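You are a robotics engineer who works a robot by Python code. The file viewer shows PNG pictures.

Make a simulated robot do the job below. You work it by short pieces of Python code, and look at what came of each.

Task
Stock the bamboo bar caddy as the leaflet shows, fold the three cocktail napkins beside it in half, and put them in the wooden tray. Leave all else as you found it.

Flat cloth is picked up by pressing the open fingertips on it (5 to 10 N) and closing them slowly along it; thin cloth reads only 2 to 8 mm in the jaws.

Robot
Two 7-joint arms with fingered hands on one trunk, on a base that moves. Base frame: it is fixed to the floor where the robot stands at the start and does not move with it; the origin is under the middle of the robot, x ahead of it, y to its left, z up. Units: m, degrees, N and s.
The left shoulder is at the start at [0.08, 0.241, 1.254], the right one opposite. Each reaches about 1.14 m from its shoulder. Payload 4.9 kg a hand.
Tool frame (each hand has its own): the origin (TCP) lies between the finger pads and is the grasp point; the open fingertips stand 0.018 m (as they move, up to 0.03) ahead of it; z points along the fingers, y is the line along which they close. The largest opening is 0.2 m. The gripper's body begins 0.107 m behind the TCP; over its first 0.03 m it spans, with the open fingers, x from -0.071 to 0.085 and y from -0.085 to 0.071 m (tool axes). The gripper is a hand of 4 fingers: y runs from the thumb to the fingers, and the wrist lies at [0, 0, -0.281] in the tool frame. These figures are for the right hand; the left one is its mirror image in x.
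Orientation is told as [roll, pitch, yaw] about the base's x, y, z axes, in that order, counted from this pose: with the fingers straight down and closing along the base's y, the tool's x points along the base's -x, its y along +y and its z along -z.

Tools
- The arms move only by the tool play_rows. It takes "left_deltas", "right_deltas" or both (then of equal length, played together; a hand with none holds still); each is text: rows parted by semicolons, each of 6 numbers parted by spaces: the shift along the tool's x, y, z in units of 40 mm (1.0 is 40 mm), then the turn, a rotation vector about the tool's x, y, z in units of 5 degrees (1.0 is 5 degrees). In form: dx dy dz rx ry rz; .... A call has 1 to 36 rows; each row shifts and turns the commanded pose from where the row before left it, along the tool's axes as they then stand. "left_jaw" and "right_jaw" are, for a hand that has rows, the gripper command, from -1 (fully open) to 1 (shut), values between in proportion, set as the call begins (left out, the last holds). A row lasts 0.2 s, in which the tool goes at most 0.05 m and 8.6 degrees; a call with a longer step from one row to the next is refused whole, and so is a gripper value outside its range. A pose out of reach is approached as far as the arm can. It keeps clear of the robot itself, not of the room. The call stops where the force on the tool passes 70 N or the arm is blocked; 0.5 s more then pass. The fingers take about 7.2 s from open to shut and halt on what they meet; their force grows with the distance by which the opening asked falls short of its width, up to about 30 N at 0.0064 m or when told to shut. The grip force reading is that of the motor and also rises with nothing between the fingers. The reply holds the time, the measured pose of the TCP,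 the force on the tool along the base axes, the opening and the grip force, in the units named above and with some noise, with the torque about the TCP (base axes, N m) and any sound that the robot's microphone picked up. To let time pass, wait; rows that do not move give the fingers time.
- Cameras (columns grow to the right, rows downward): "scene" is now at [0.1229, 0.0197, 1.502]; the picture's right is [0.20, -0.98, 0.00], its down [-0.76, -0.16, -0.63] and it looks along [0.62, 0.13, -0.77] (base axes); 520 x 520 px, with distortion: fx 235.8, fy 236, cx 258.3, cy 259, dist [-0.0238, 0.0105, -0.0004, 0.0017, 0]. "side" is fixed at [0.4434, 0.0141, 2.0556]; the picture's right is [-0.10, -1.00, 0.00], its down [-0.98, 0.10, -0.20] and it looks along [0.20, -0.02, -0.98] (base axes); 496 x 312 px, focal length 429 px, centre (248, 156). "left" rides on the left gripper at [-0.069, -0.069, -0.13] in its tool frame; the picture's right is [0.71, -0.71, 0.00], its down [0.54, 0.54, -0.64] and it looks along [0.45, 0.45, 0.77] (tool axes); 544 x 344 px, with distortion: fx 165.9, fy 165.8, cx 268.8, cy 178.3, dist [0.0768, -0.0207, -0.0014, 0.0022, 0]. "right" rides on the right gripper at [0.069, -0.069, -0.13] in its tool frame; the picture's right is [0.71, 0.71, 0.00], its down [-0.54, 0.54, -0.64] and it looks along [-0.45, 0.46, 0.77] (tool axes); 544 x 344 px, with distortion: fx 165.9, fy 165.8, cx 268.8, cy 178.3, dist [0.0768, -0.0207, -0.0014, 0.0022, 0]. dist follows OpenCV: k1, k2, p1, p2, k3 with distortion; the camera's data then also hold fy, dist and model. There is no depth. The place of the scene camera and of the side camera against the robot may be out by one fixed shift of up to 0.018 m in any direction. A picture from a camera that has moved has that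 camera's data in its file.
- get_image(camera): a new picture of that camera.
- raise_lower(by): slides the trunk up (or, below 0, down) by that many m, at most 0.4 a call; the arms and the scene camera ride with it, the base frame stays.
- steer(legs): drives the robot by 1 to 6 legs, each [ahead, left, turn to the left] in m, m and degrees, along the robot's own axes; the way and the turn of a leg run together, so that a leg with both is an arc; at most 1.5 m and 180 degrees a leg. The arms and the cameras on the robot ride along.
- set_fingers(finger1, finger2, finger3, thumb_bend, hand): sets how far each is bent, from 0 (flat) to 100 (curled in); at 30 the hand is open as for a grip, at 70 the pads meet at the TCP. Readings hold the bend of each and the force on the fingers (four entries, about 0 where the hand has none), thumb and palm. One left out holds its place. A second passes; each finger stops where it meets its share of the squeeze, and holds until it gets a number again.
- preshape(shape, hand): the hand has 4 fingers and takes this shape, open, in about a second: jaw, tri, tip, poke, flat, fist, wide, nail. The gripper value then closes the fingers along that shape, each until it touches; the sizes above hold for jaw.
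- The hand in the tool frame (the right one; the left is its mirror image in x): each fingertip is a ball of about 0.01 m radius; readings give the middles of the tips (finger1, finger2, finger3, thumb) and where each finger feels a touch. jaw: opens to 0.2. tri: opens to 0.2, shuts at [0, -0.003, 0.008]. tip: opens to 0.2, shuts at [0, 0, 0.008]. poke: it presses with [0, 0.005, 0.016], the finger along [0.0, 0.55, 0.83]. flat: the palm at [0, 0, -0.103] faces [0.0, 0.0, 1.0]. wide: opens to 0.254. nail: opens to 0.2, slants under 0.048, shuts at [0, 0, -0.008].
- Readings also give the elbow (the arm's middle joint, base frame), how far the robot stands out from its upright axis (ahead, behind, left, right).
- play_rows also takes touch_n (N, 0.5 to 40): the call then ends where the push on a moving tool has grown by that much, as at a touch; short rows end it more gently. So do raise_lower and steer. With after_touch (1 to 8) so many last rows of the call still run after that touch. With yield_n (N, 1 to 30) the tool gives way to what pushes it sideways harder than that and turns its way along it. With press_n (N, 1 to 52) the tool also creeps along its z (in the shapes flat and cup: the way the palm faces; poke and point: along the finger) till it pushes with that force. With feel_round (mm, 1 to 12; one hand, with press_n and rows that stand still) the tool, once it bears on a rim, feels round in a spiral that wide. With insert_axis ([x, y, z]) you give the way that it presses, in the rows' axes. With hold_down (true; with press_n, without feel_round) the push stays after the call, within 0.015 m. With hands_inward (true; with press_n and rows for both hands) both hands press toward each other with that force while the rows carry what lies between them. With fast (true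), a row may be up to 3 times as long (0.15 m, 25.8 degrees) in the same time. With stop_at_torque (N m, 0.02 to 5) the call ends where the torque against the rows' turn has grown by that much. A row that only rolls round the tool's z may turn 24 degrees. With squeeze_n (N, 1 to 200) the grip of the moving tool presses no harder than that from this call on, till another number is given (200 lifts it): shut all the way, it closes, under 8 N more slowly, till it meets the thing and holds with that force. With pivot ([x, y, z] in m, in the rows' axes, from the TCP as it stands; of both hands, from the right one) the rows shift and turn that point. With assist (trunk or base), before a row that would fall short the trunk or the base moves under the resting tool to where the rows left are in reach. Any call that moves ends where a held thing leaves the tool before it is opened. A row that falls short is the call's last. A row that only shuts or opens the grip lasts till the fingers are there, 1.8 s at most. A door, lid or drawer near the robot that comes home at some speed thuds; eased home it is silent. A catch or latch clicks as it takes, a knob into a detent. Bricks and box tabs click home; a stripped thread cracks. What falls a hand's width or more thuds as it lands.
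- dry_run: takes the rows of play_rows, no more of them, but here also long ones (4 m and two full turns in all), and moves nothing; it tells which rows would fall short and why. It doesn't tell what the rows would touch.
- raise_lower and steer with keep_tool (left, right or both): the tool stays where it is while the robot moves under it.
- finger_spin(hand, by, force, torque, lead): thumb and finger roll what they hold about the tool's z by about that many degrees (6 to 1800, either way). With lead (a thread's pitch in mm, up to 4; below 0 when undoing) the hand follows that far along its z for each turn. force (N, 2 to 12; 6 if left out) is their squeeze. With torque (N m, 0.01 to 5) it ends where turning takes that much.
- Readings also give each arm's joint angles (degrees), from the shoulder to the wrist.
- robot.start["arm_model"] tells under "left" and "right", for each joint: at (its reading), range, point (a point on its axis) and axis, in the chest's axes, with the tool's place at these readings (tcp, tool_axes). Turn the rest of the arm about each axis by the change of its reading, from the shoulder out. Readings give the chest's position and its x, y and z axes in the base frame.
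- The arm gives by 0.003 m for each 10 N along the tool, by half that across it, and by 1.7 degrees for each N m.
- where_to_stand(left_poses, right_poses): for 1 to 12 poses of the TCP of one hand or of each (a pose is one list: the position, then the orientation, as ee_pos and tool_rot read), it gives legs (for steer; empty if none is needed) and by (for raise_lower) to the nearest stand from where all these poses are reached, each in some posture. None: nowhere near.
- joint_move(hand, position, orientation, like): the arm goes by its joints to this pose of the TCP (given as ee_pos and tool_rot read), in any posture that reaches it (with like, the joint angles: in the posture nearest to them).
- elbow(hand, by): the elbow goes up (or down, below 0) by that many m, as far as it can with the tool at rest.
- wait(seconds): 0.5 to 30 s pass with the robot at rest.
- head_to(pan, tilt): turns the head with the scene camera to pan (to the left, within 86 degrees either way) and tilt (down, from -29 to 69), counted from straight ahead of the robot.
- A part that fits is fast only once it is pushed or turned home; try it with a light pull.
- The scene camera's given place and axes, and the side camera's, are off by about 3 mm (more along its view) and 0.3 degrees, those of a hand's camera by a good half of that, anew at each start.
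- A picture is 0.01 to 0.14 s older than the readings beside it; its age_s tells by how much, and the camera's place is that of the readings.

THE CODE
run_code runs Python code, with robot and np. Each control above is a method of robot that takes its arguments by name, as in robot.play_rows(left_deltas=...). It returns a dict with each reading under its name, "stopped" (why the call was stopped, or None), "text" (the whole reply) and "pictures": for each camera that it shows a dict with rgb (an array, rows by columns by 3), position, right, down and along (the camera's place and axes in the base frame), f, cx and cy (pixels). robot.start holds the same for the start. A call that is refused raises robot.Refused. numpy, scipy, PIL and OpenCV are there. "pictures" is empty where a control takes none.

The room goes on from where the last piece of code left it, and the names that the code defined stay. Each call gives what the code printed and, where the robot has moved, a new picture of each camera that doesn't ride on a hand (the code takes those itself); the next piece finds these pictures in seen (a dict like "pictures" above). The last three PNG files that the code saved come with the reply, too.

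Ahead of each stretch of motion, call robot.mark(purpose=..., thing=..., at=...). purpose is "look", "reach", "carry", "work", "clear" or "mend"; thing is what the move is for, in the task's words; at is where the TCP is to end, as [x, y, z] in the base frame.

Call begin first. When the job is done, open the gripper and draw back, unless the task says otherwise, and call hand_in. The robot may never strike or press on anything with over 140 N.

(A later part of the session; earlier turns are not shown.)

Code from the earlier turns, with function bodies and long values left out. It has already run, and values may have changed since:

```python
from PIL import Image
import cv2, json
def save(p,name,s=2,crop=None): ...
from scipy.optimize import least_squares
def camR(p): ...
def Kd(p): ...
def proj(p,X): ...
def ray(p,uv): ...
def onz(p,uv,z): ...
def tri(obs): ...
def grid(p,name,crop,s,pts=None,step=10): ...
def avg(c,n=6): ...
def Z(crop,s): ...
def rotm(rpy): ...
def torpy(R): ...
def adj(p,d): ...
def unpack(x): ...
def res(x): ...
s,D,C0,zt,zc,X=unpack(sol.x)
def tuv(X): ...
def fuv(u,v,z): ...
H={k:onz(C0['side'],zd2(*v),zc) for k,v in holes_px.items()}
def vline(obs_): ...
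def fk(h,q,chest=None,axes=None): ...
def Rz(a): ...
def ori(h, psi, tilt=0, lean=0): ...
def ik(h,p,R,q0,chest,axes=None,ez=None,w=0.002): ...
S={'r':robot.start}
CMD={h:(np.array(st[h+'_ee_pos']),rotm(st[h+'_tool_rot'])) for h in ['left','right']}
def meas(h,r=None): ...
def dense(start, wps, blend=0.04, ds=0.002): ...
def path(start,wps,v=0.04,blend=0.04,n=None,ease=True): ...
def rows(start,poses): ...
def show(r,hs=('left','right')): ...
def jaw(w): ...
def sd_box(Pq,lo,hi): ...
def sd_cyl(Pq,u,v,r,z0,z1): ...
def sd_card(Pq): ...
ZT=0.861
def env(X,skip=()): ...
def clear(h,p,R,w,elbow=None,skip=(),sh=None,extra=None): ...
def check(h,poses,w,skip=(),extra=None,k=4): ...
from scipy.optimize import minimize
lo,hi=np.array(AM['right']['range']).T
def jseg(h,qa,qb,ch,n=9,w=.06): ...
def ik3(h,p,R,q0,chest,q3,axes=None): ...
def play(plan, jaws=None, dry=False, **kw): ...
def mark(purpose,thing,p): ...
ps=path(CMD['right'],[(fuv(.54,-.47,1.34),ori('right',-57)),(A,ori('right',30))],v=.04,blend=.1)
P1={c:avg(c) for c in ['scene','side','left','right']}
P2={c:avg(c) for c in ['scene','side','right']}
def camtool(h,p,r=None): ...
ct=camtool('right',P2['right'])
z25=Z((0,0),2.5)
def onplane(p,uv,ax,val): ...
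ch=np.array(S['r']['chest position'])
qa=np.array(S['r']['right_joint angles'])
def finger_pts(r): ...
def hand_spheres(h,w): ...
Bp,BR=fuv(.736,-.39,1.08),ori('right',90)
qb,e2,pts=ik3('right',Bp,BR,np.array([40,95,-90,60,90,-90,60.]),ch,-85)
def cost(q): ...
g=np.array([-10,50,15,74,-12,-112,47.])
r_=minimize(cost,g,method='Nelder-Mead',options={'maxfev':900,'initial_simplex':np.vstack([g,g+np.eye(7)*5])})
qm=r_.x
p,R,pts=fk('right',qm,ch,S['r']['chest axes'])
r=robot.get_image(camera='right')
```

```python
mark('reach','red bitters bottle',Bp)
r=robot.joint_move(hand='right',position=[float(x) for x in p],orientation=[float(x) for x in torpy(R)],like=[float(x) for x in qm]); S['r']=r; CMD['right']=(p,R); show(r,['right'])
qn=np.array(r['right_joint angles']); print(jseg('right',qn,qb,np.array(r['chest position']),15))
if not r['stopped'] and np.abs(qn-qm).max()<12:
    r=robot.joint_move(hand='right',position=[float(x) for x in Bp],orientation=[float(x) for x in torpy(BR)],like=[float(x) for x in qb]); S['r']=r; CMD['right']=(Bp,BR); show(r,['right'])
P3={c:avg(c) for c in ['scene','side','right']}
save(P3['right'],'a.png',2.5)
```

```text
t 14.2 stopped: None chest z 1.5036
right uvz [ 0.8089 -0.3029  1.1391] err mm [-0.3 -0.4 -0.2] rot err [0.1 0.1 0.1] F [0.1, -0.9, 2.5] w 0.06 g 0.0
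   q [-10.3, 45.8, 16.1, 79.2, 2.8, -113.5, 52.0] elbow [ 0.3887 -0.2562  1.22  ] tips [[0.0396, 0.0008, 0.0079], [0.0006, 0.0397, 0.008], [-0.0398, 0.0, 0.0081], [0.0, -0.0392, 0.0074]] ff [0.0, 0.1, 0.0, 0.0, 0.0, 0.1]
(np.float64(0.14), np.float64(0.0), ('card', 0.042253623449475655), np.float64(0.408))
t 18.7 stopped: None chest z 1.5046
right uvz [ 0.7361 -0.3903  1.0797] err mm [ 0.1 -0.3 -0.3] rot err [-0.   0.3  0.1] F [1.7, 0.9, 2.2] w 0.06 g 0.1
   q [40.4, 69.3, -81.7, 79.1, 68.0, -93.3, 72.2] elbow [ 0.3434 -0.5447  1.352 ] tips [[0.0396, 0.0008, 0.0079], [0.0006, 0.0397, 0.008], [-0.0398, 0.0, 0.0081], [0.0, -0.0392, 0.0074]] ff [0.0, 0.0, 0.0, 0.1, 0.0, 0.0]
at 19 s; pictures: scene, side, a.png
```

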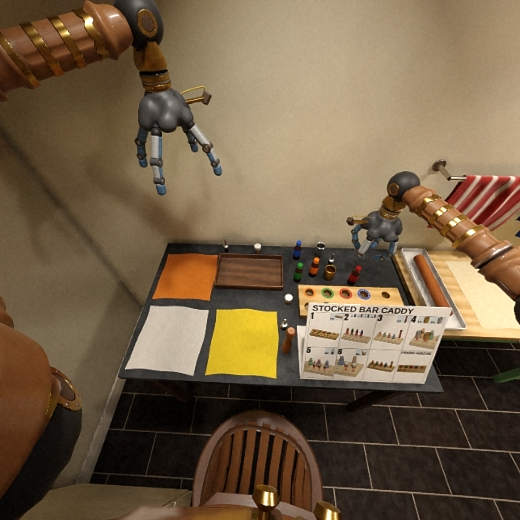

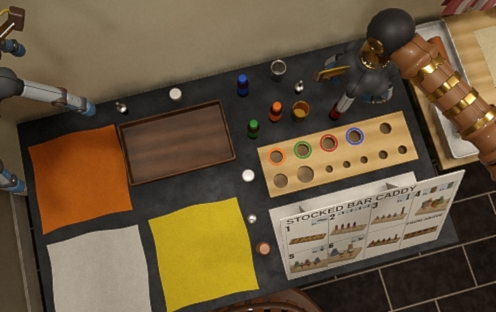

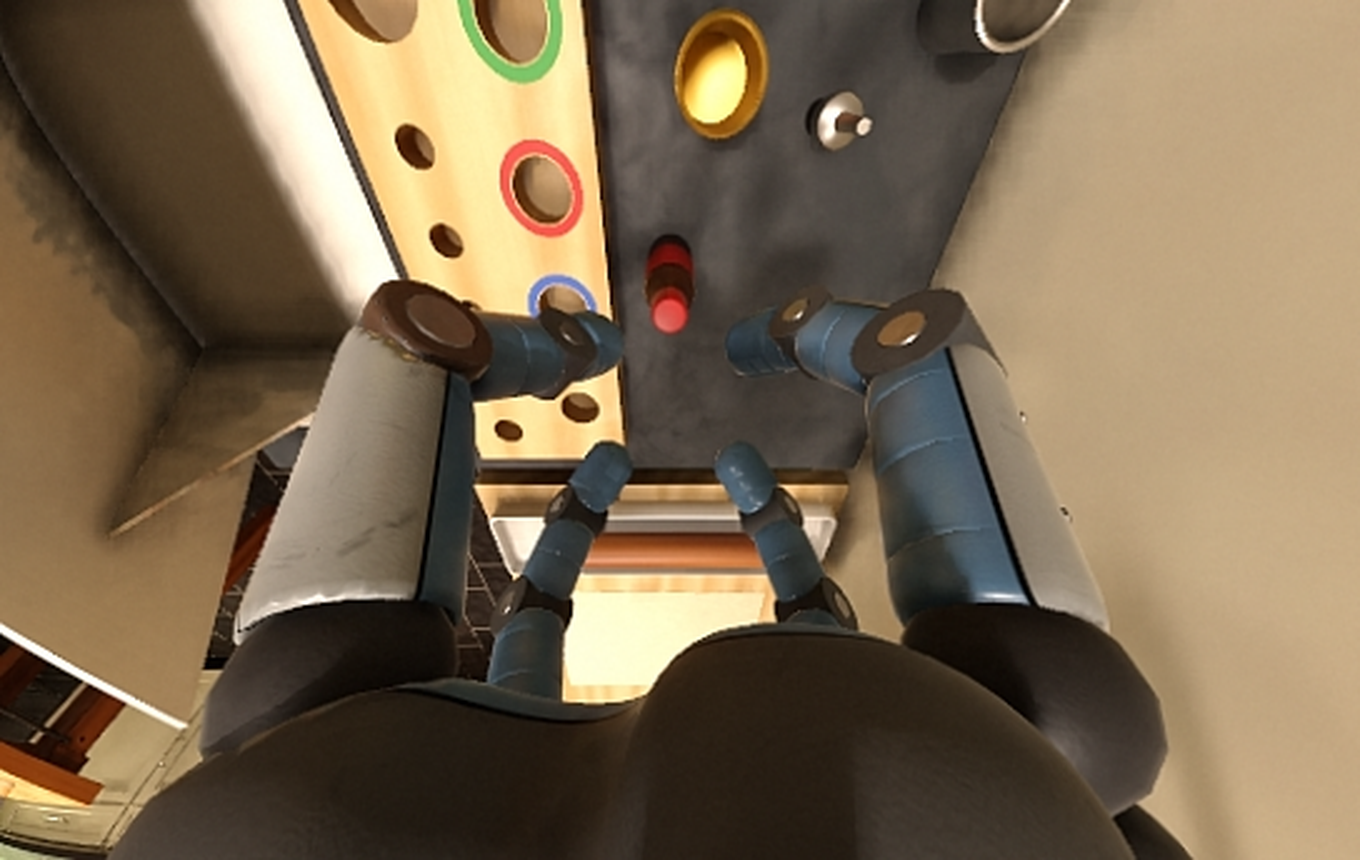

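```python
ct=camtool('right',P3['right']); print(ct['position'],ct['right'],ct['down'],ct['along'])
pp,RR=meas('right'); print('offset base',P3['right']['position']-(pp+RR@np.array([.069,-.069,-.13])))
for i in range(3):
    q=robot.get_image(camera='right')['pictures']['right']; print(q['position'],q['along'])
from scipy.ndimage import map_coordinates, gaussian_filter1d
def samp(p,uv):
    a=p['rgb'].astype(float); a=(a/255)**2.2
    return np.stack([map_coordinates(a[...,c],[uv[...,1],uv[...,0]],order=1,mode='nearest') for c in range(3)],-1)
def edges(p,pts_in,pts_out,feat=None,sign=0,n=41):
    # strongest colour step between paired pixels; returns sub-pixel edge points and strength
    t=np.linspace(0,1,n); uv=pts_in[:,None]+(pts_out-pts_in)[:,None]*t[None,:,None]
    I=samp(p,uv)**(1/2.2); L=np.linalg.norm(pts_out-pts_in,axis=1)
    out=[];stg=[]
    for k in range(len(I)):
        sg=max(.5/(L[k]/(n-1)),.5)
        if feat is None: g=np.linalg.norm(gaussian_filter1d(I[k],sg,axis=0,order=1,mode='nearest'),axis=1)
        else:
            g=gaussian_filter1d(feat(I[k]),sg,order=1,mode='nearest'); g=g*sign if sign else abs(g)
        j=g.argmax(); m=g>=g[j]*.6; a=j;b=j
        while a>0 and m[a-1]: a-=1
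        while b<n-1 and m[b+1]: b+=1
        wv=g[a:b+1]-g[j]*.6; tj=(t[a:b+1]*wv).sum()/max(wv.sum(),1e-9) if g[j]>0 else .5
        ok=(0<=uv[k,:,0]).all() and (uv[k,:,0]<p['rgb'].shape[1]-1).all() and (0<=uv[k,:,1]).all() and (uv[k,:,1]<p['rgb'].shape[0]-1).all() and a>0 and b<n-1
        out.append(pts_in[k]+(pts_out[k]-pts_in[k])*tj); stg.append(g[j]/(L[k]/(n-1)) if ok else 0)
    return np.array(out),np.array(stg)
def circ(c,r,ang): return np.array(c)+r*np.c_[np.cos(ang),np.sin(ang),0*ang]
def fitcircle(p,c,r,span=.004,feat=None,sign=0,ang=None,it=3,fixr=False,thr=.02):
    c=np.array(c,float); ang=np.radians(np.arange(0,360,7.5)) if ang is None else np.radians(ang)
    for i in range(it):
        e,s_=edges(p,proj(p,circ(c,r-span,ang)),proj(p,circ(c,r+span,ang)),feat,sign)
        e=e[s_>thr]
        if len(e)<6: return None
        X=onz(p,e,c[2])
        f=lambda x:(np.hypot(X[:,0]-x[0],X[:,1]-x[1])-(r if fixr else x[2]))
        so=least_squares(f,[c[0],c[1],r],loss='cauchy',f_scale=.0004); c[:2]=so.x[:2]; r=r if fixr else so.x[2]
    rs=f(so.x); g=abs(rs)<.001
    return dict(c=c,r=r,px=e[g],rms=rs[g].std(),n=g.sum())
def draw(p,name,crop,s,ptsets):
    im=Image.fromarray(p['rgb']).crop(crop); im=im.resize((int(im.width*s),int(im.height*s)),Image.BICUBIC); a=np.array(im).copy()
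    cols=[(0,255,0),(0,255,255),(255,0,255),(255,255,0)]
    for i,ps_ in enumerate(ptsets):
        for uv in np.atleast_2d(ps_):
            if np.abs(uv).max()<5000: cv2.circle(a,(int(round((uv[0]-crop[0]+.5)*s-.5)),int(round((uv[1]-crop[1]+.5)*s-.5))),1,cols[i%4],-1)
    Image.fromarray(a).save(name)
HR={'orange':.017,'green':.017,'red':.017,'blue':.017,'mud':.0165,'steel':.02,'brass':.023,'p1':.01,'p2':.01,'p3':.01,'s1':.0125,'s2':.0125}
lum=lambda I:I[...,0]*.5+I[...,1]*.5
sideC=dict(C0['side']); sideC['rgb']=P3['side']['rgb']
FH={}
for nm,p,ks in [('side',sideC,list(HR)),('r2',P2['right'],['orange','green','red','mud','steel','s1','s2']),('r3',P3['right'],['red','p1','p2','mud','s2'])]:
    pts=[]
    for k in ks:
        if k in ['orange','green','red','blue']:
            f=fitcircle(p,H[k],.0255,.0035,feat=None)
        else: f=fitcircle(p,H[k],HR[k],.004,feat=lum,sign=1)
        if f: FH[nm,k]=f; print(nm,k,tuv(f['c']),round(f['r'],4),round(f['rms'],5),f['n']); pts.append(f['px'])
    draw(p,nm+'.png',{'side':(250,100,430,205),'r2':(100,20,320,190),'r3':(130,0,380,200)}[nm],6,pts)
```

```text
[ 0.0705 -0.0701 -0.1291] [ 0.7077  0.7065 -0.0003] [-0.5422  0.5429 -0.6414] [-0.453   0.4541  0.7671]
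offset base [ 0.      0.0018 -0.0009]
[ 0.7735 -0.1686  1.2092] [ 0.1057 -0.6298 -0.7695]
[ 0.7735 -0.1686  1.2092] [ 0.1057 -0.6298 -0.7695]
[ 0.7735 -0.1686  1.2092] [ 0.1057 -0.6298 -0.7695]
side orange [ 0.6547 -0.1923  0.8958] 0.0258 0.0003 48
side green [ 0.6544 -0.2672  0.8958] 0.0253 0.0002 48
side red [ 0.6543 -0.3423  0.8958] 0.0251 0.00029 48
side blue [ 0.6543 -0.4173  0.8958] 0.0252 0.00024 48
side mud [ 0.6538 -0.5067  0.8958] 0.0161 0.00024 48
side steel [ 0.5878 -0.1851  0.8958] 0.0198 0.00031 47
side brass [ 0.5872 -0.255   0.8958] 0.0235 0.00026 43
side p1 [ 0.5844 -0.3219  0.8958] 0.0099 0.00024 48
side p2 [ 0.5841 -0.3716  0.8958] 0.0097 0.00018 48
side p3 [ 0.5841 -0.4216  0.8958] 0.0098 0.00017 48
side s1 [ 0.5841 -0.4767  0.8958] 0.0122 0.00021 48
side s2 [ 0.5839 -0.5326  0.8958] 0.0121 0.00019 48
r2 orange [ 0.6561 -0.1924  0.8958] 0.0233 0.00052 14
r2 green [ 0.6545 -0.2618  0.8958] 0.0256 0.00023 48
r2 red [ 0.6536 -0.346   0.8958] 0.0261 0.00033 15
r2 mud [ 0.6539 -0.5021  0.8958] 0.0164 0.00032 48
r2 steel [ 0.5876 -0.179   0.8958] 0.0199 0.00019 48
r2 s1 [ 0.5836 -0.472   0.8958] 0.0123 0.00026 48
r2 s2 [ 0.5839 -0.5278  0.8958] 0.0119 0.00044 47
r3 red [ 0.6536 -0.3402  0.8958] 0.0256 0.00014 48
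r3 p1 [ 0.5834 -0.3197  0.8958] 0.0105 0.00013 48
r3 p2 [ 0.5831 -0.3698  0.8958] 0.0103 0.00015 48
r3 mud [ 0.6528 -0.5055  0.8958] 0.0165 0.0003 48
r3 s2 [ 0.5821 -0.5315  0.8958] 0.0124 0.00026 48
at 19 s; pictures: side.png, r2.png, r3.png
```

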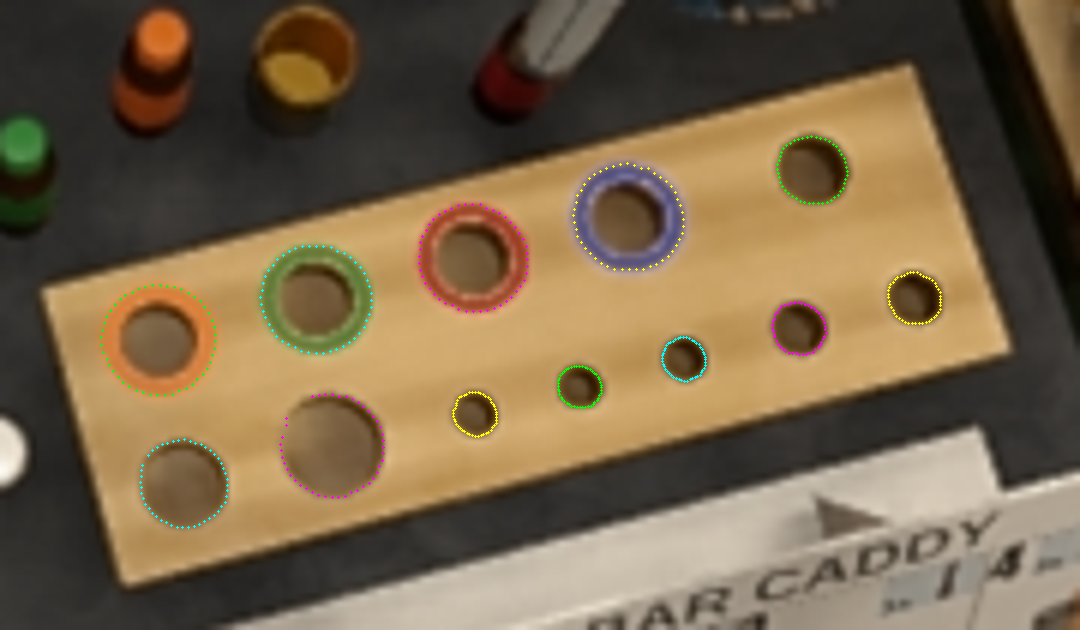

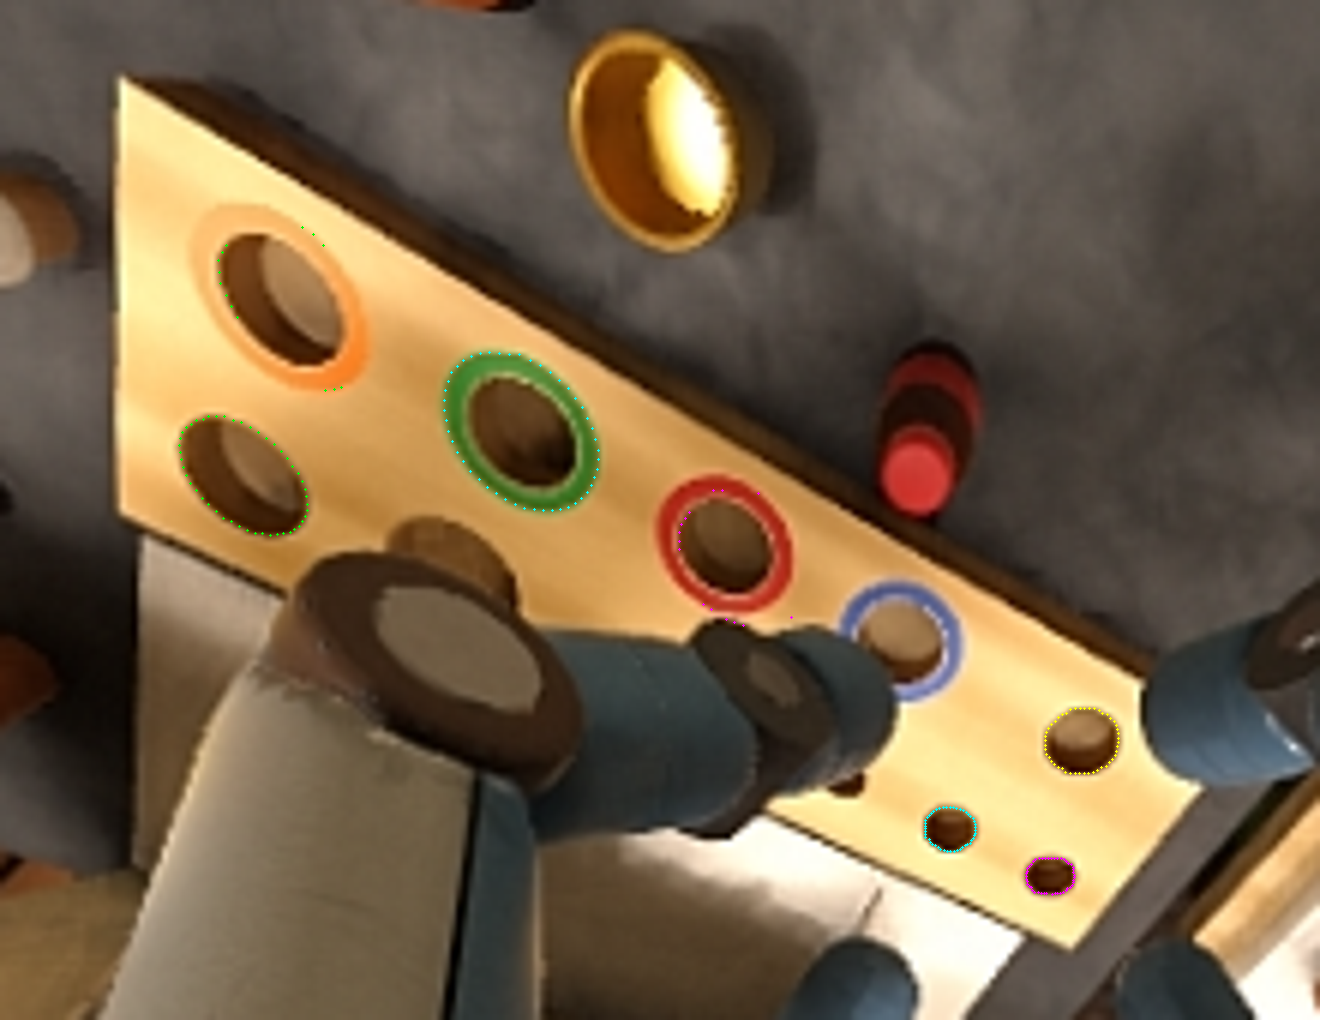

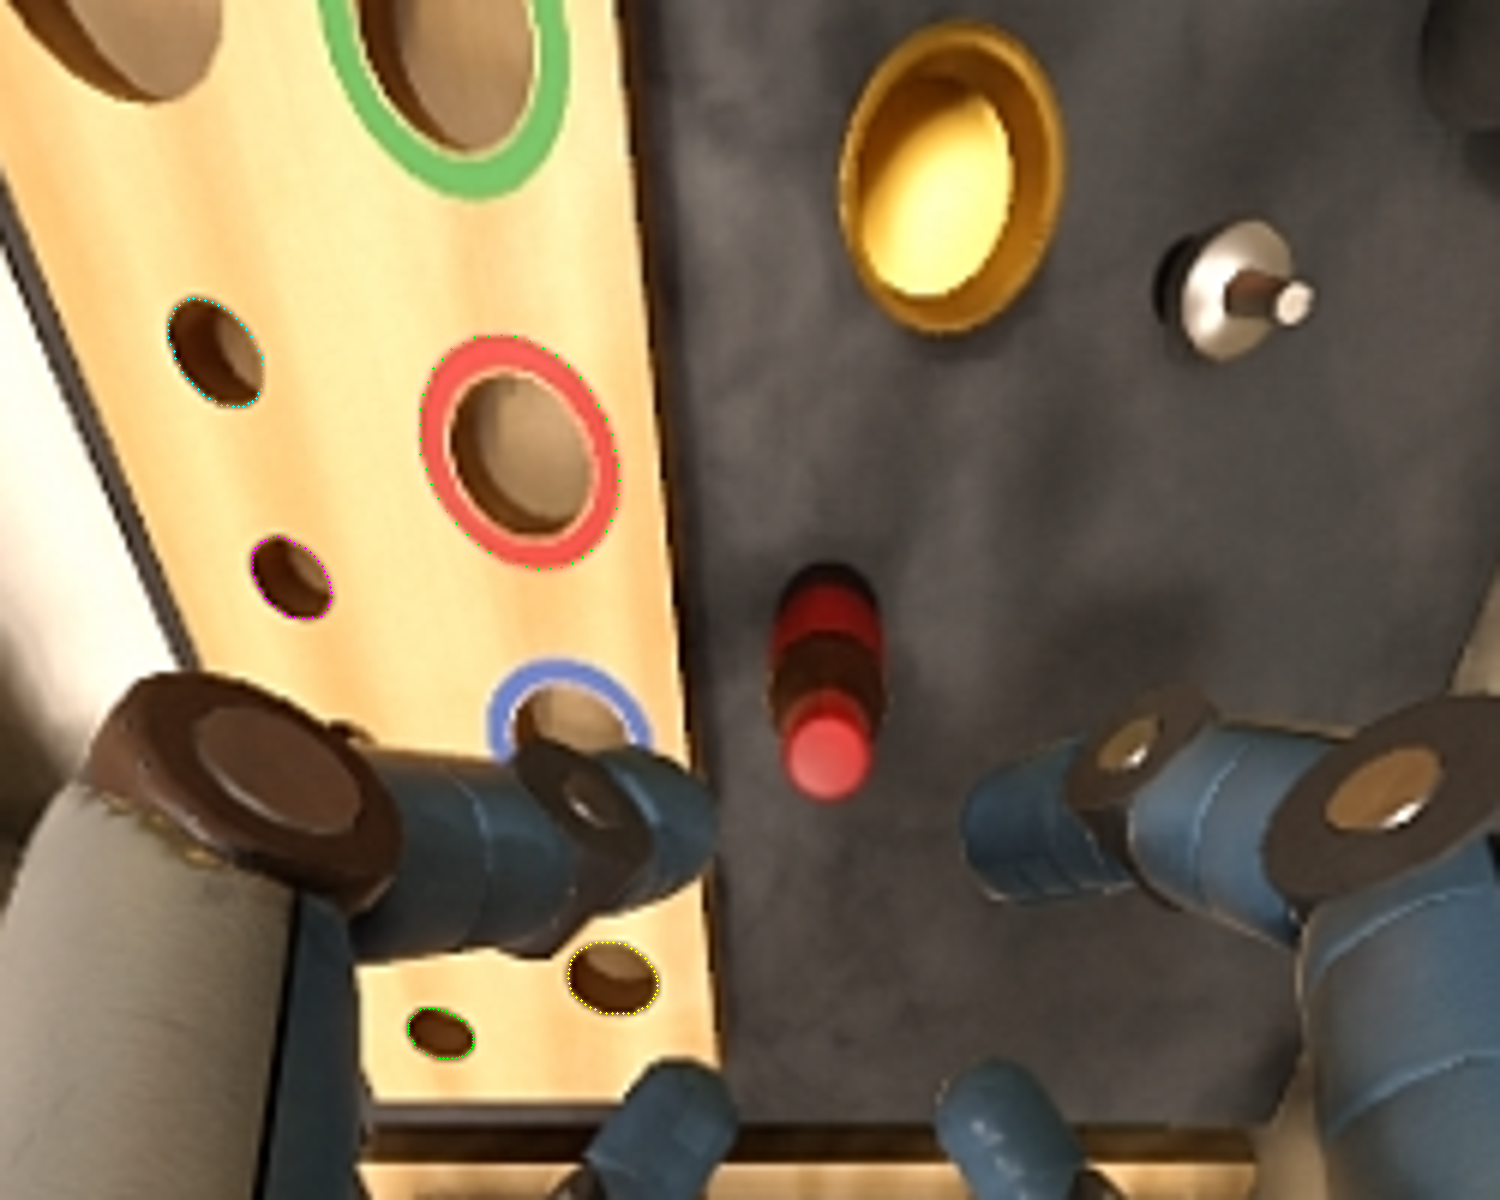

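```python
# hand camera pose = told pose with the fixed base-frame offset removed
OFF={'right':np.array([0,.0018,-.0009]),'left':np.array([-.0011,-.0012,.0005])}
def hcam(h,n=4):
    p=avg(h,n); p['position']=np.array(p['position'])-OFF[h]; p['tcp']=meas(h); p['tips']=np.array(S['r'][h+'_fingertips']); return p
r3=dict(P3['right']); r3['position']=r3['position']-OFF['right']; r3['tcp']=meas('right'); r3['tips']=np.array(S['r']['right_fingertips'])
for z in [.968,.972]:
    f=fitcircle(r3,fuv(.736,-.39,z),.011,.004,feat=lambda I:I[...,0],sign=-1,ang=np.arange(0,360,7.5)); print(z,tuv(f['c']),f['r'],f['rms'],f['n'])
fb=fitcircle(r3,fuv(.736,-.39,ZT),.016,.005,feat=lum,sign=1,ang=np.arange(40,160,5)); print(tuv(fb['c']),fb['r'],fb['rms'],fb['n'])
T=r3['tcp'][0]+r3['tips']@r3['tcp'][1].T
def ballout(p,X,r=.01):
    d=X-np.array(p['position']); d/=np.linalg.norm(d); a=np.cross(d,[0,0,1.]); a/=np.linalg.norm(a); b=np.cross(d,a); an=np.radians(np.arange(0,360,10))
    return proj(p,X+r*(np.cos(an)[:,None]*a+np.sin(an)[:,None]*b))
draw(r3,'a.png',(220,80,330,210),10,[f['px'],fb['px']]+[ballout(r3,t) for t in T]+[proj(r3,circ(fuv(.736,-.392,ZT),.0155,np.radians(np.arange(0,360,10))))])
```

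```text
0.968 [ 0.7347 -0.3926  0.968 ] 0.009944063096788665 0.00013242884417849908 48
0.972 [ 0.7348 -0.391   0.972 ] 0.009780336387455344 0.0001312585509181471 48
[ 0.7345 -0.3908  0.861 ] 0.017194781866726898 0.0001414630086127412 24
at 19 s; pictures: a.png
```

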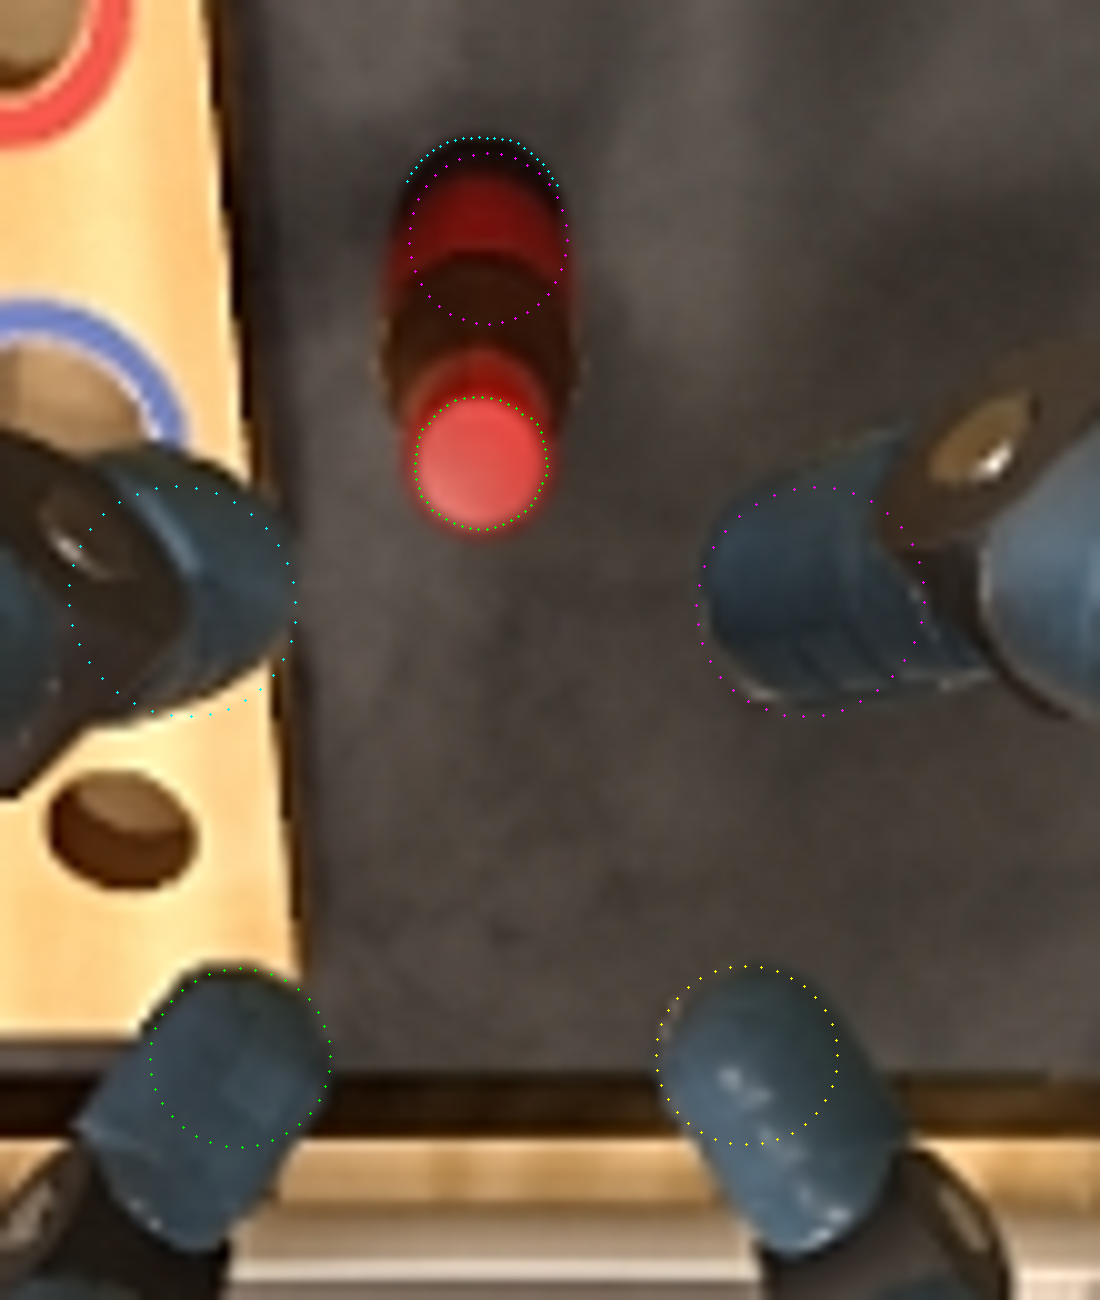

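```python
def go(h,wps,w=None,v=.04,blend=.04,skip=(),extra=None,minc=.004,wchk=None,hold=0,**kw):
    ps=path(CMD[h],wps,v=v,blend=blend); ps+= [ps[-1]]*hold
    c=check(h,ps,wchk if wchk is not None else S['r'][h+'_gripper_width'],skip,extra); print(len(ps),'rows; clearance',c)
    assert c[0][1]>=minc*1e3,'too close'
    t=robot.dry_run(**{h+'_deltas':rows(CMD[h],ps[:36])})['text']
    assert t.startswith('every row'),t
    r=play({h:ps},None if w is None else {h:w},**kw); show(r,[h]); return r
def grip(h,sq=10,n=1,w=1.0):
    r=play({h:[CMD[h]]*n},{h:w},squeeze_n=sq); show(r,[h]); return r
g=fuv(.7347,-.391,.969)
mark('reach','red bitters bottle',g)
go('right',[(g,ori('right',90))],jaw(.046),v=.03,skip=['red'])
r4=hcam('right')
grip('right',10)
r5=hcam('right')
save(r4,'a.png',2.5); save(r5,'b.png',2.5)
```

```text
6 rows; clearance [('brass', 49), ('caddy', 57), ('p2', 60), ('table', 90)]
t 21.0 stopped: None chest z 1.5043
right uvz [ 0.7347 -0.391   0.9693] err mm [ 0.  -0.   0.3] rot err [-0.   0.2  0.1] F [-0.5, -2.4, 3.1] w 0.0456 g 0.1
   q [39.0, 62.9, -85.5, 71.9, 62.9, -85.2, 68.6] elbow [ 0.3371 -0.5214  1.304 ] tips [[0.0319, 0.0002, 0.0086], [0.0002, 0.0331, 0.0075], [-0.0332, -0.0001, 0.0084], [-0.0002, -0.0334, 0.0081]] ff [0.0, 0.1, 0.1, 0.0, 0.1, 0.0]
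   ["right joints allow a turn about the tool's z of: [110.0, -240.0]"]
t 22.8 stopped: None chest z 1.5042
right uvz [ 0.7349 -0.391   0.9688] err mm [ 0.1  0.1 -0.2] rot err [0.1 0.2 0.1] F [-0.8, -1.9, 3.0] w 0.0168 g 7.0
   q [39.0, 62.9, -85.5, 71.8, 62.9, -85.2, 68.6] elbow [ 0.3371 -0.5214  1.304 ] tips [[0.0176, 0.0, 0.0085], [0.0001, 0.0168, 0.0075], [-0.0175, 0.0002, 0.0085], [0.0001, -0.0176, 0.008]] ff [6.0, 6.8, 6.7, 0.0, 6.8, 0.0]
   ["right joints allow a turn about the tool's z of: [110.0, -240.0]"]
at 23 s; pictures: scene, side, a.png, b.png
```

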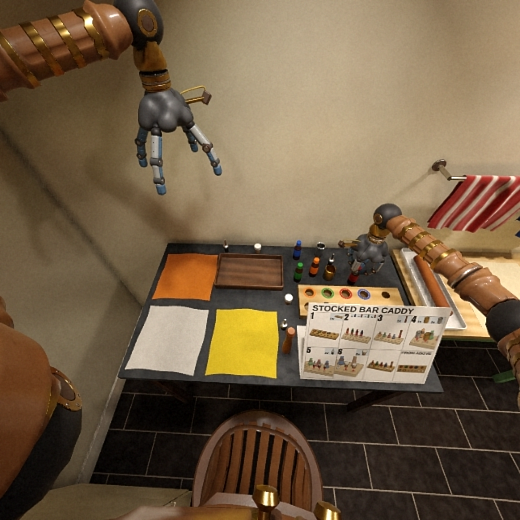

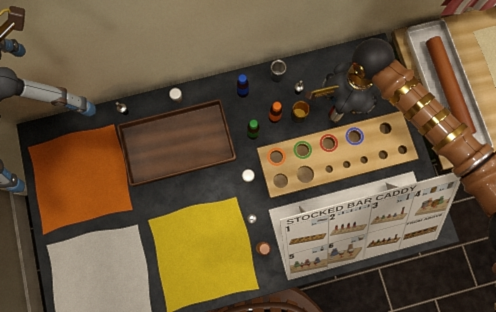

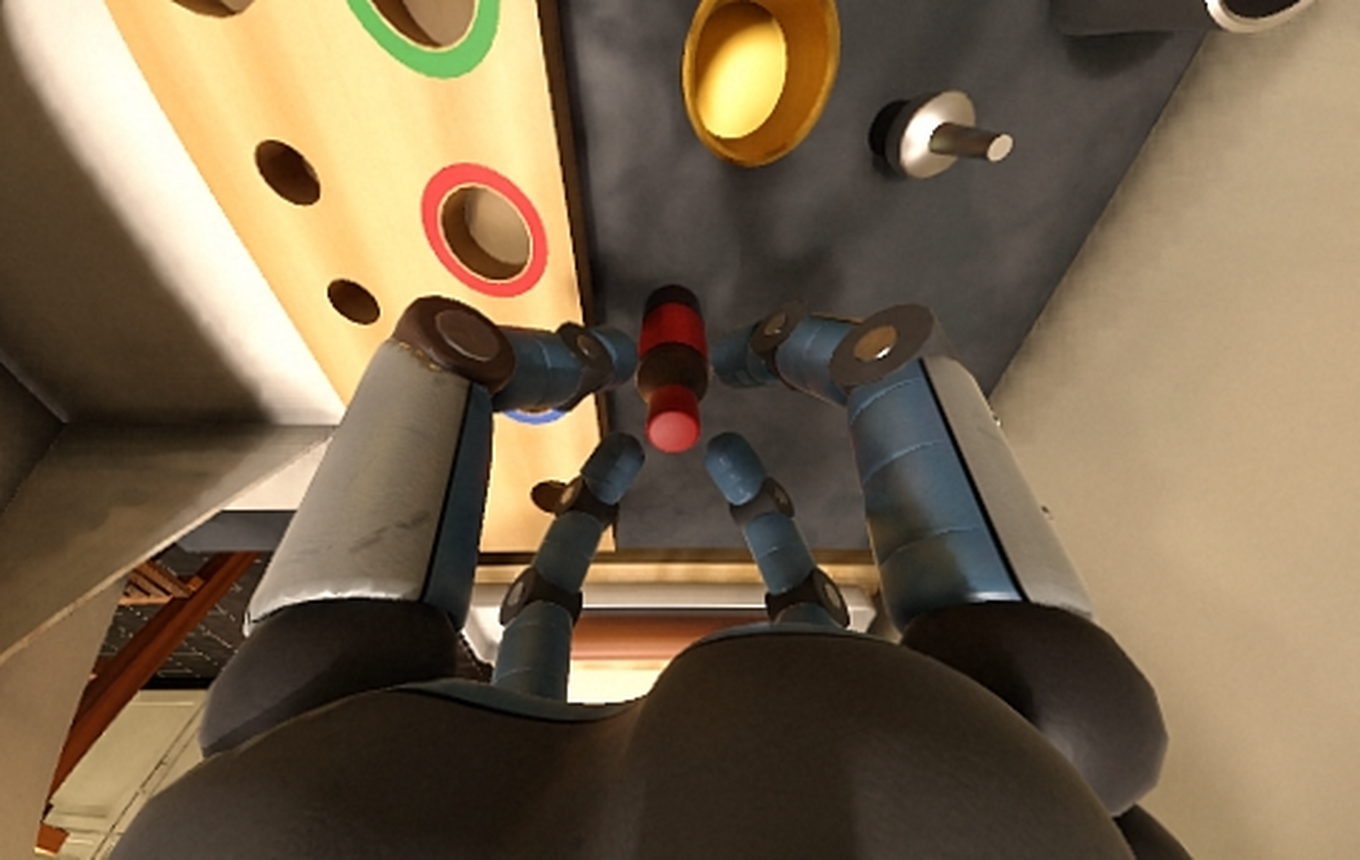

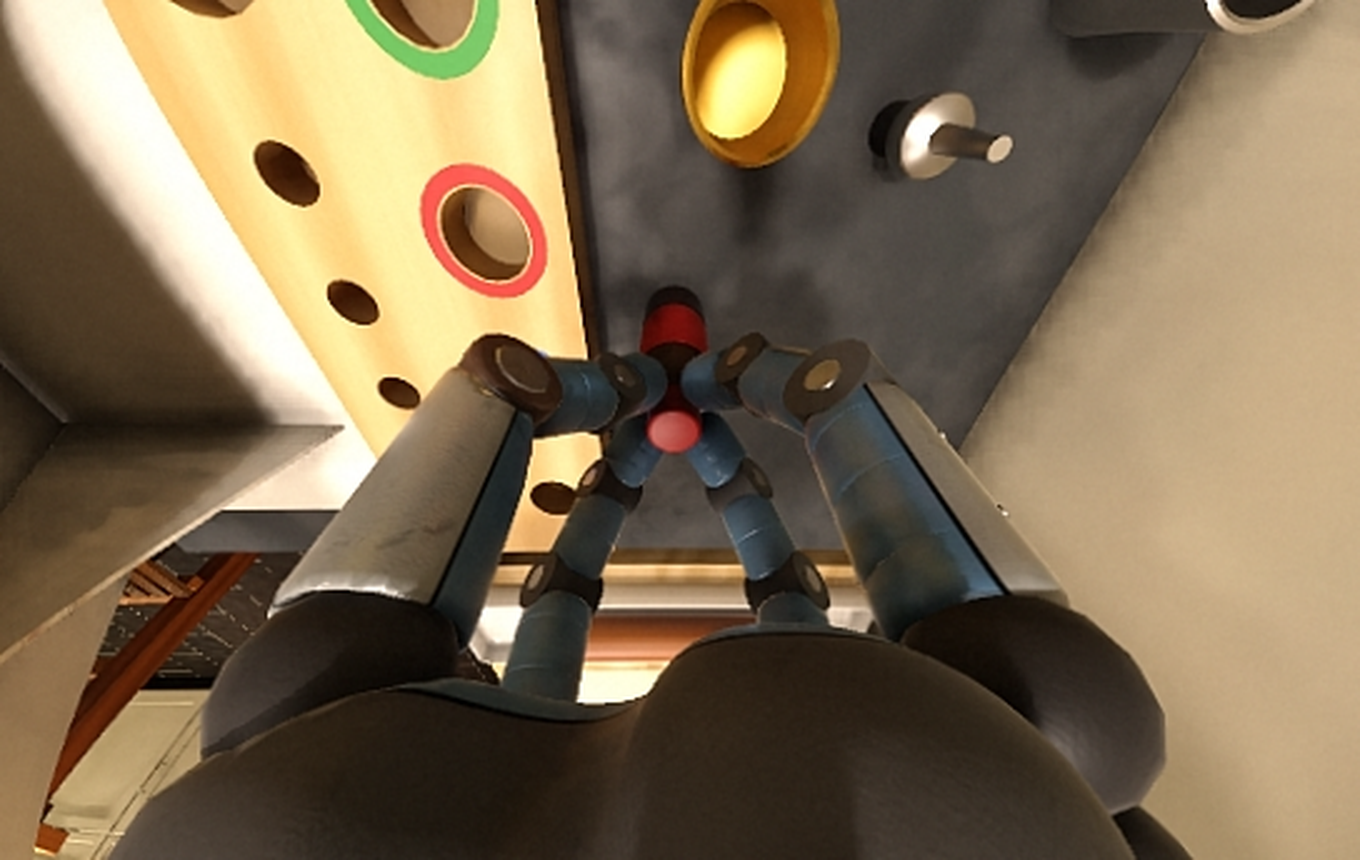

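```python
def ringfit(p,k,c=None,z=None,ang=None):
    c=np.array(H[k] if c is None else c,float).copy()
    if z is not None: c[2]=z
    f0={'red':lambda I:I[...,1],'green':lambda I:I[...,0],'blue':lambda I:I[...,0],'orange':lambda I:I[...,2]+I[...,1]}[k]
    return fitcircle(p,c,.0255,.004,feat=f0,sign=1,ang=ang)
for z in [.894,.896,.898]:
    for nm,p in [('r3',r3),('r4',r4)]:
        f=ringfit(p,'red',z=z); o=[(tuv(f['c'])[:2],round(f['r'],4))]
        for k in ['p1','p2','mud']:
            c=H[k].copy(); c[2]=z; f=fitcircle(p,c,HR[k],.004,feat=lum,sign=1)
            if f: o.append((tuv(f['c'])[:2],round(f['r'],4)))
        print(z,nm,o)
f=ringfit(r4,'red',z=.896); f2=fitcircle(r4,f['c'],.0165,.002,feat=lum,sign=1); print('hole',tuv(f2['c']),f2['r'],f2['rms'],f2['n'])
an=np.radians(np.arange(0,360,10))
c=fuv(.7347,-.391,0)
draw(r4,'a.png',(160,55,310,195),9,[f2['px'],proj(r4,circ(c+[0,0,ZT],.0155,an)),proj(r4,circ(c+[0,0,.93],.0155,an)),proj(r4,circ(c+[0,0,.972],.01,an)),proj(r4,circ(f2['c']-[0,0,.025],f2['r'],an))])
```

```text
0.894 r3 [(array([ 0.6526, -0.3424]), np.float64(0.0259)), (array([ 0.5818, -0.3217]), np.float64(0.0106)), (array([ 0.5815, -0.3723]), np.float64(0.0104)), (array([ 0.6519, -0.5091]), np.float64(0.0167))]
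0.894 r4 [(array([ 0.6519, -0.3432]), np.float64(0.0263)), (array([ 0.5803, -0.3222]), np.float64(0.0107)), (array([ 0.5801, -0.3735]), np.float64(0.0107)), (array([ 0.651 , -0.5118]), np.float64(0.0169))]
0.896 r3 [(array([ 0.6531, -0.342 ]), np.float64(0.0257)), (array([ 0.5827, -0.3215]), np.float64(0.0105)), (array([ 0.5824, -0.3718]), np.float64(0.0103)), (array([ 0.6524, -0.5078]), np.float64(0.0166))]
0.896 r4 [(array([ 0.6527, -0.3427]), np.float64(0.026)), (array([ 0.5818, -0.3219]), np.float64(0.0106)), (array([ 0.5816, -0.3728]), np.float64(0.0106)), (array([ 0.6518, -0.5097]), np.float64(0.0167))]
0.898 r3 [(array([ 0.6536, -0.3417]), np.float64(0.0255)), (array([ 0.5837, -0.3213]), np.float64(0.0105)), (array([ 0.5834, -0.3713]), np.float64(0.0102)), (array([ 0.6529, -0.5064]), np.float64(0.0165))]
0.898 r4 [(array([ 0.6535, -0.3422]), np.float64(0.0258)), (array([ 0.5833, -0.3217]), np.float64(0.0105)), (array([ 0.5831, -0.372 ]), np.float64(0.0105)), (array([ 0.6526, -0.5076]), np.float64(0.0165))]
hole [ 0.6528 -0.3426  0.896 ] 0.01800388314828418 0.00017018113490657378 48
at 23 s; pictures: a.png
```

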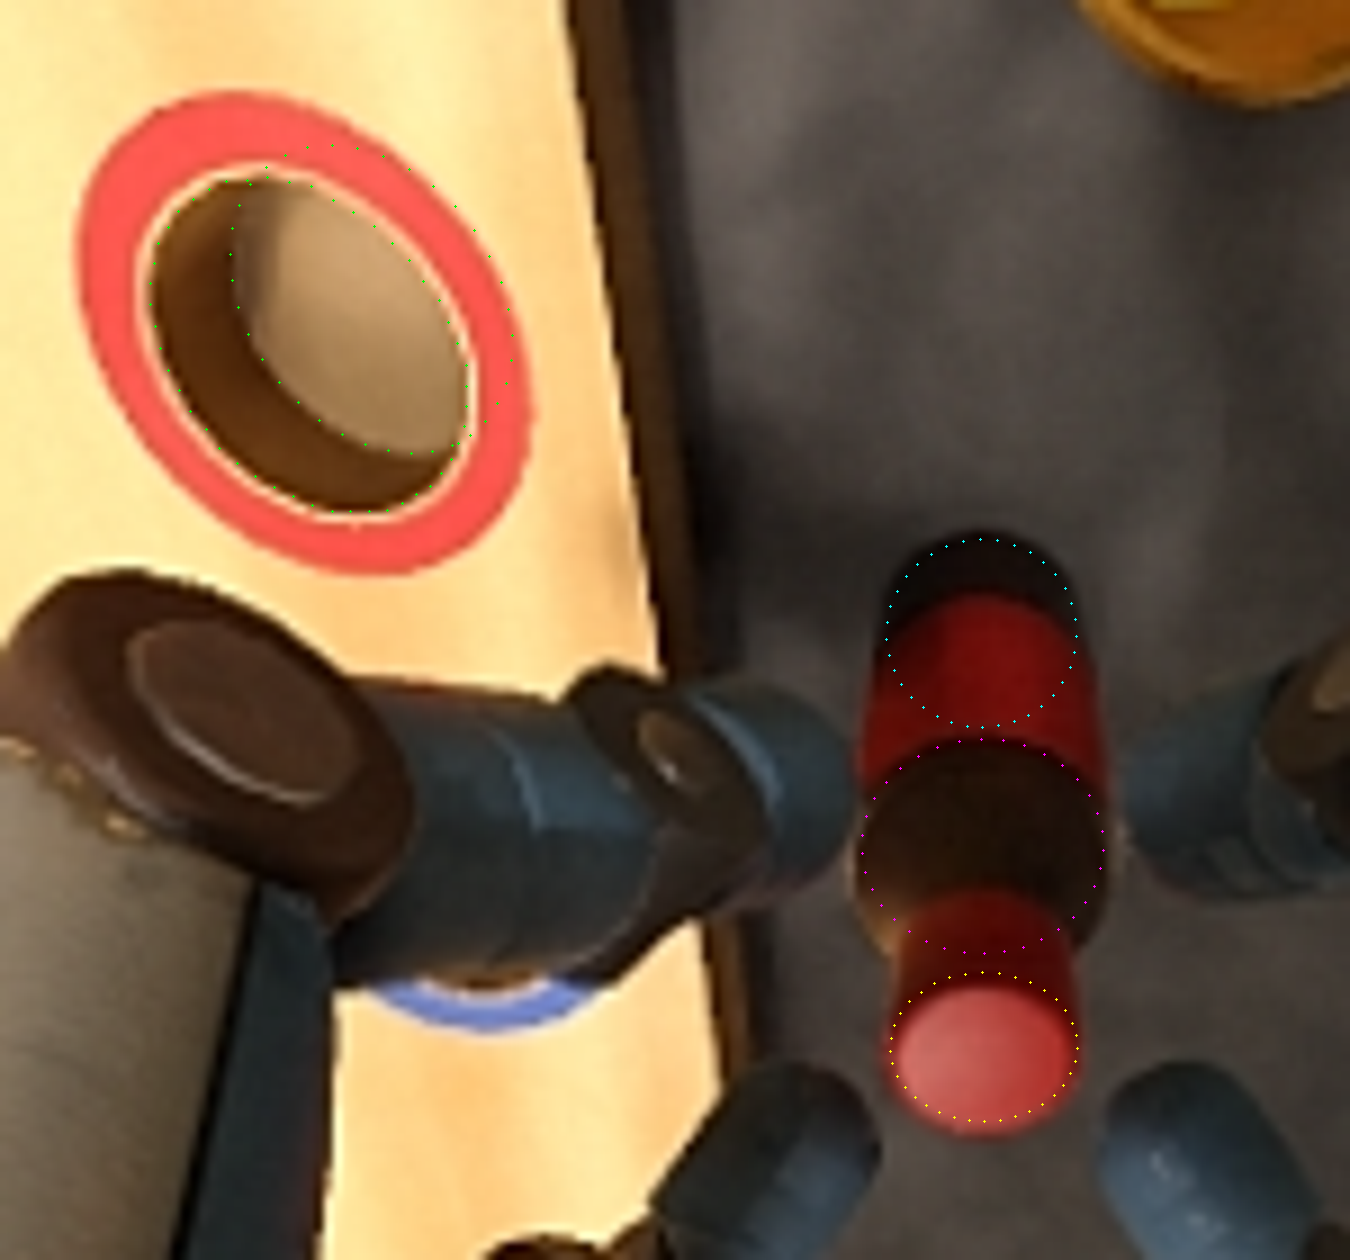

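```python
ZC=.899; ZT=.864
HU={k:np.array([tuv(FH['side',k]['c'])[0]-.0004,tuv(FH['side',k]['c'])[1]+.0004]) for k in HR}
print(HU)
def held(zs_,r): return np.array([[0,0,z,r] for z in zs_])
BOT=held([.03,.05,.07,.089],.016)
R90=ori('right',90); u,v=HU['red']
mark('carry','red bitters bottle',fuv(u,v,.978))
go('right',[(fuv(.7347,-.391,1.03),R90),(fuv(u,v,1.03),R90),(fuv(u,v,1.012),R90)],v=.025,blend=.02,skip=['red','table'],extra=BOT)
r6=hcam('right')
def hoverview(p,k,rb,depth,name='a.png',hr=None):
    c=fuv(*HU[k],ZC); an=np.radians(np.arange(0,360,10)); pp,RR=p['tcp']
    b=pp+RR@p['tips'].mean(0)*[1,1,0]; b[2]=pp[2]-depth
    uv=proj(p,c); cr=(int(uv[0])-45,int(uv[1])-35,int(uv[0])+45,int(uv[1])+55)
    draw(p,name,cr,12,[proj(p,circ(c,hr or .0255,an)),proj(p,circ(b,rb,an))])
hoverview(r6,'red',.016,.969-ZT)
f=ringfit(r6,'red',c=fuv(u,v,ZC),ang=np.arange(0,180,5)); print(tuv(f['c']),f['r'],f['n'])
```

```text
{'orange': array([ 0.6543, -0.1919]), 'green': array([ 0.654 , -0.2668]), 'red': array([ 0.6539, -0.3419]), 'blue': array([ 0.6539, -0.4169]), 'mud': array([ 0.6534, -0.5063]), 'steel': array([ 0.5874, -0.1847]), 'brass': array([ 0.5868, -0.2546]), 'p1': array([ 0.584 , -0.3215]), 'p2': array([ 0.5837, -0.3712]), 'p3': array([ 0.5837, -0.4212]), 's1': array([ 0.5837, -0.4763]), 's2': array([ 0.5835, -0.5322])}
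9 rows; clearance [('caddy', 8), ('brass', 62), ('p2', 77), ('card', 99)]
t 24.9 stopped: None chest z 1.5042
right uvz [ 0.6542 -0.3417  1.0122] err mm [0.2 0.3 0.2] rot err [ 0.2 -0.2  0.1] F [0.6, -0.6, 0.1] w 0.0164 g 10.1
   q [46.9, 61.8, -88.5, 93.6, 61.9, -93.0, 81.4] elbow [ 0.294  -0.5558  1.294 ] tips [[0.0176, 0.0, 0.0085], [0.0001, 0.0168, 0.0075], [-0.0169, -0.0002, 0.0086], [0.0001, -0.0176, 0.008]] ff [7.4, 9.8, 8.5, 0.0, 9.9, 0.0]
   ["right joints allow a turn about the tool's z of: [110.0, -260.0]"]
[ 0.6539 -0.3427  0.899 ] 0.025578817880493213 36
at 25 s; pictures: scene, side, a.png
```

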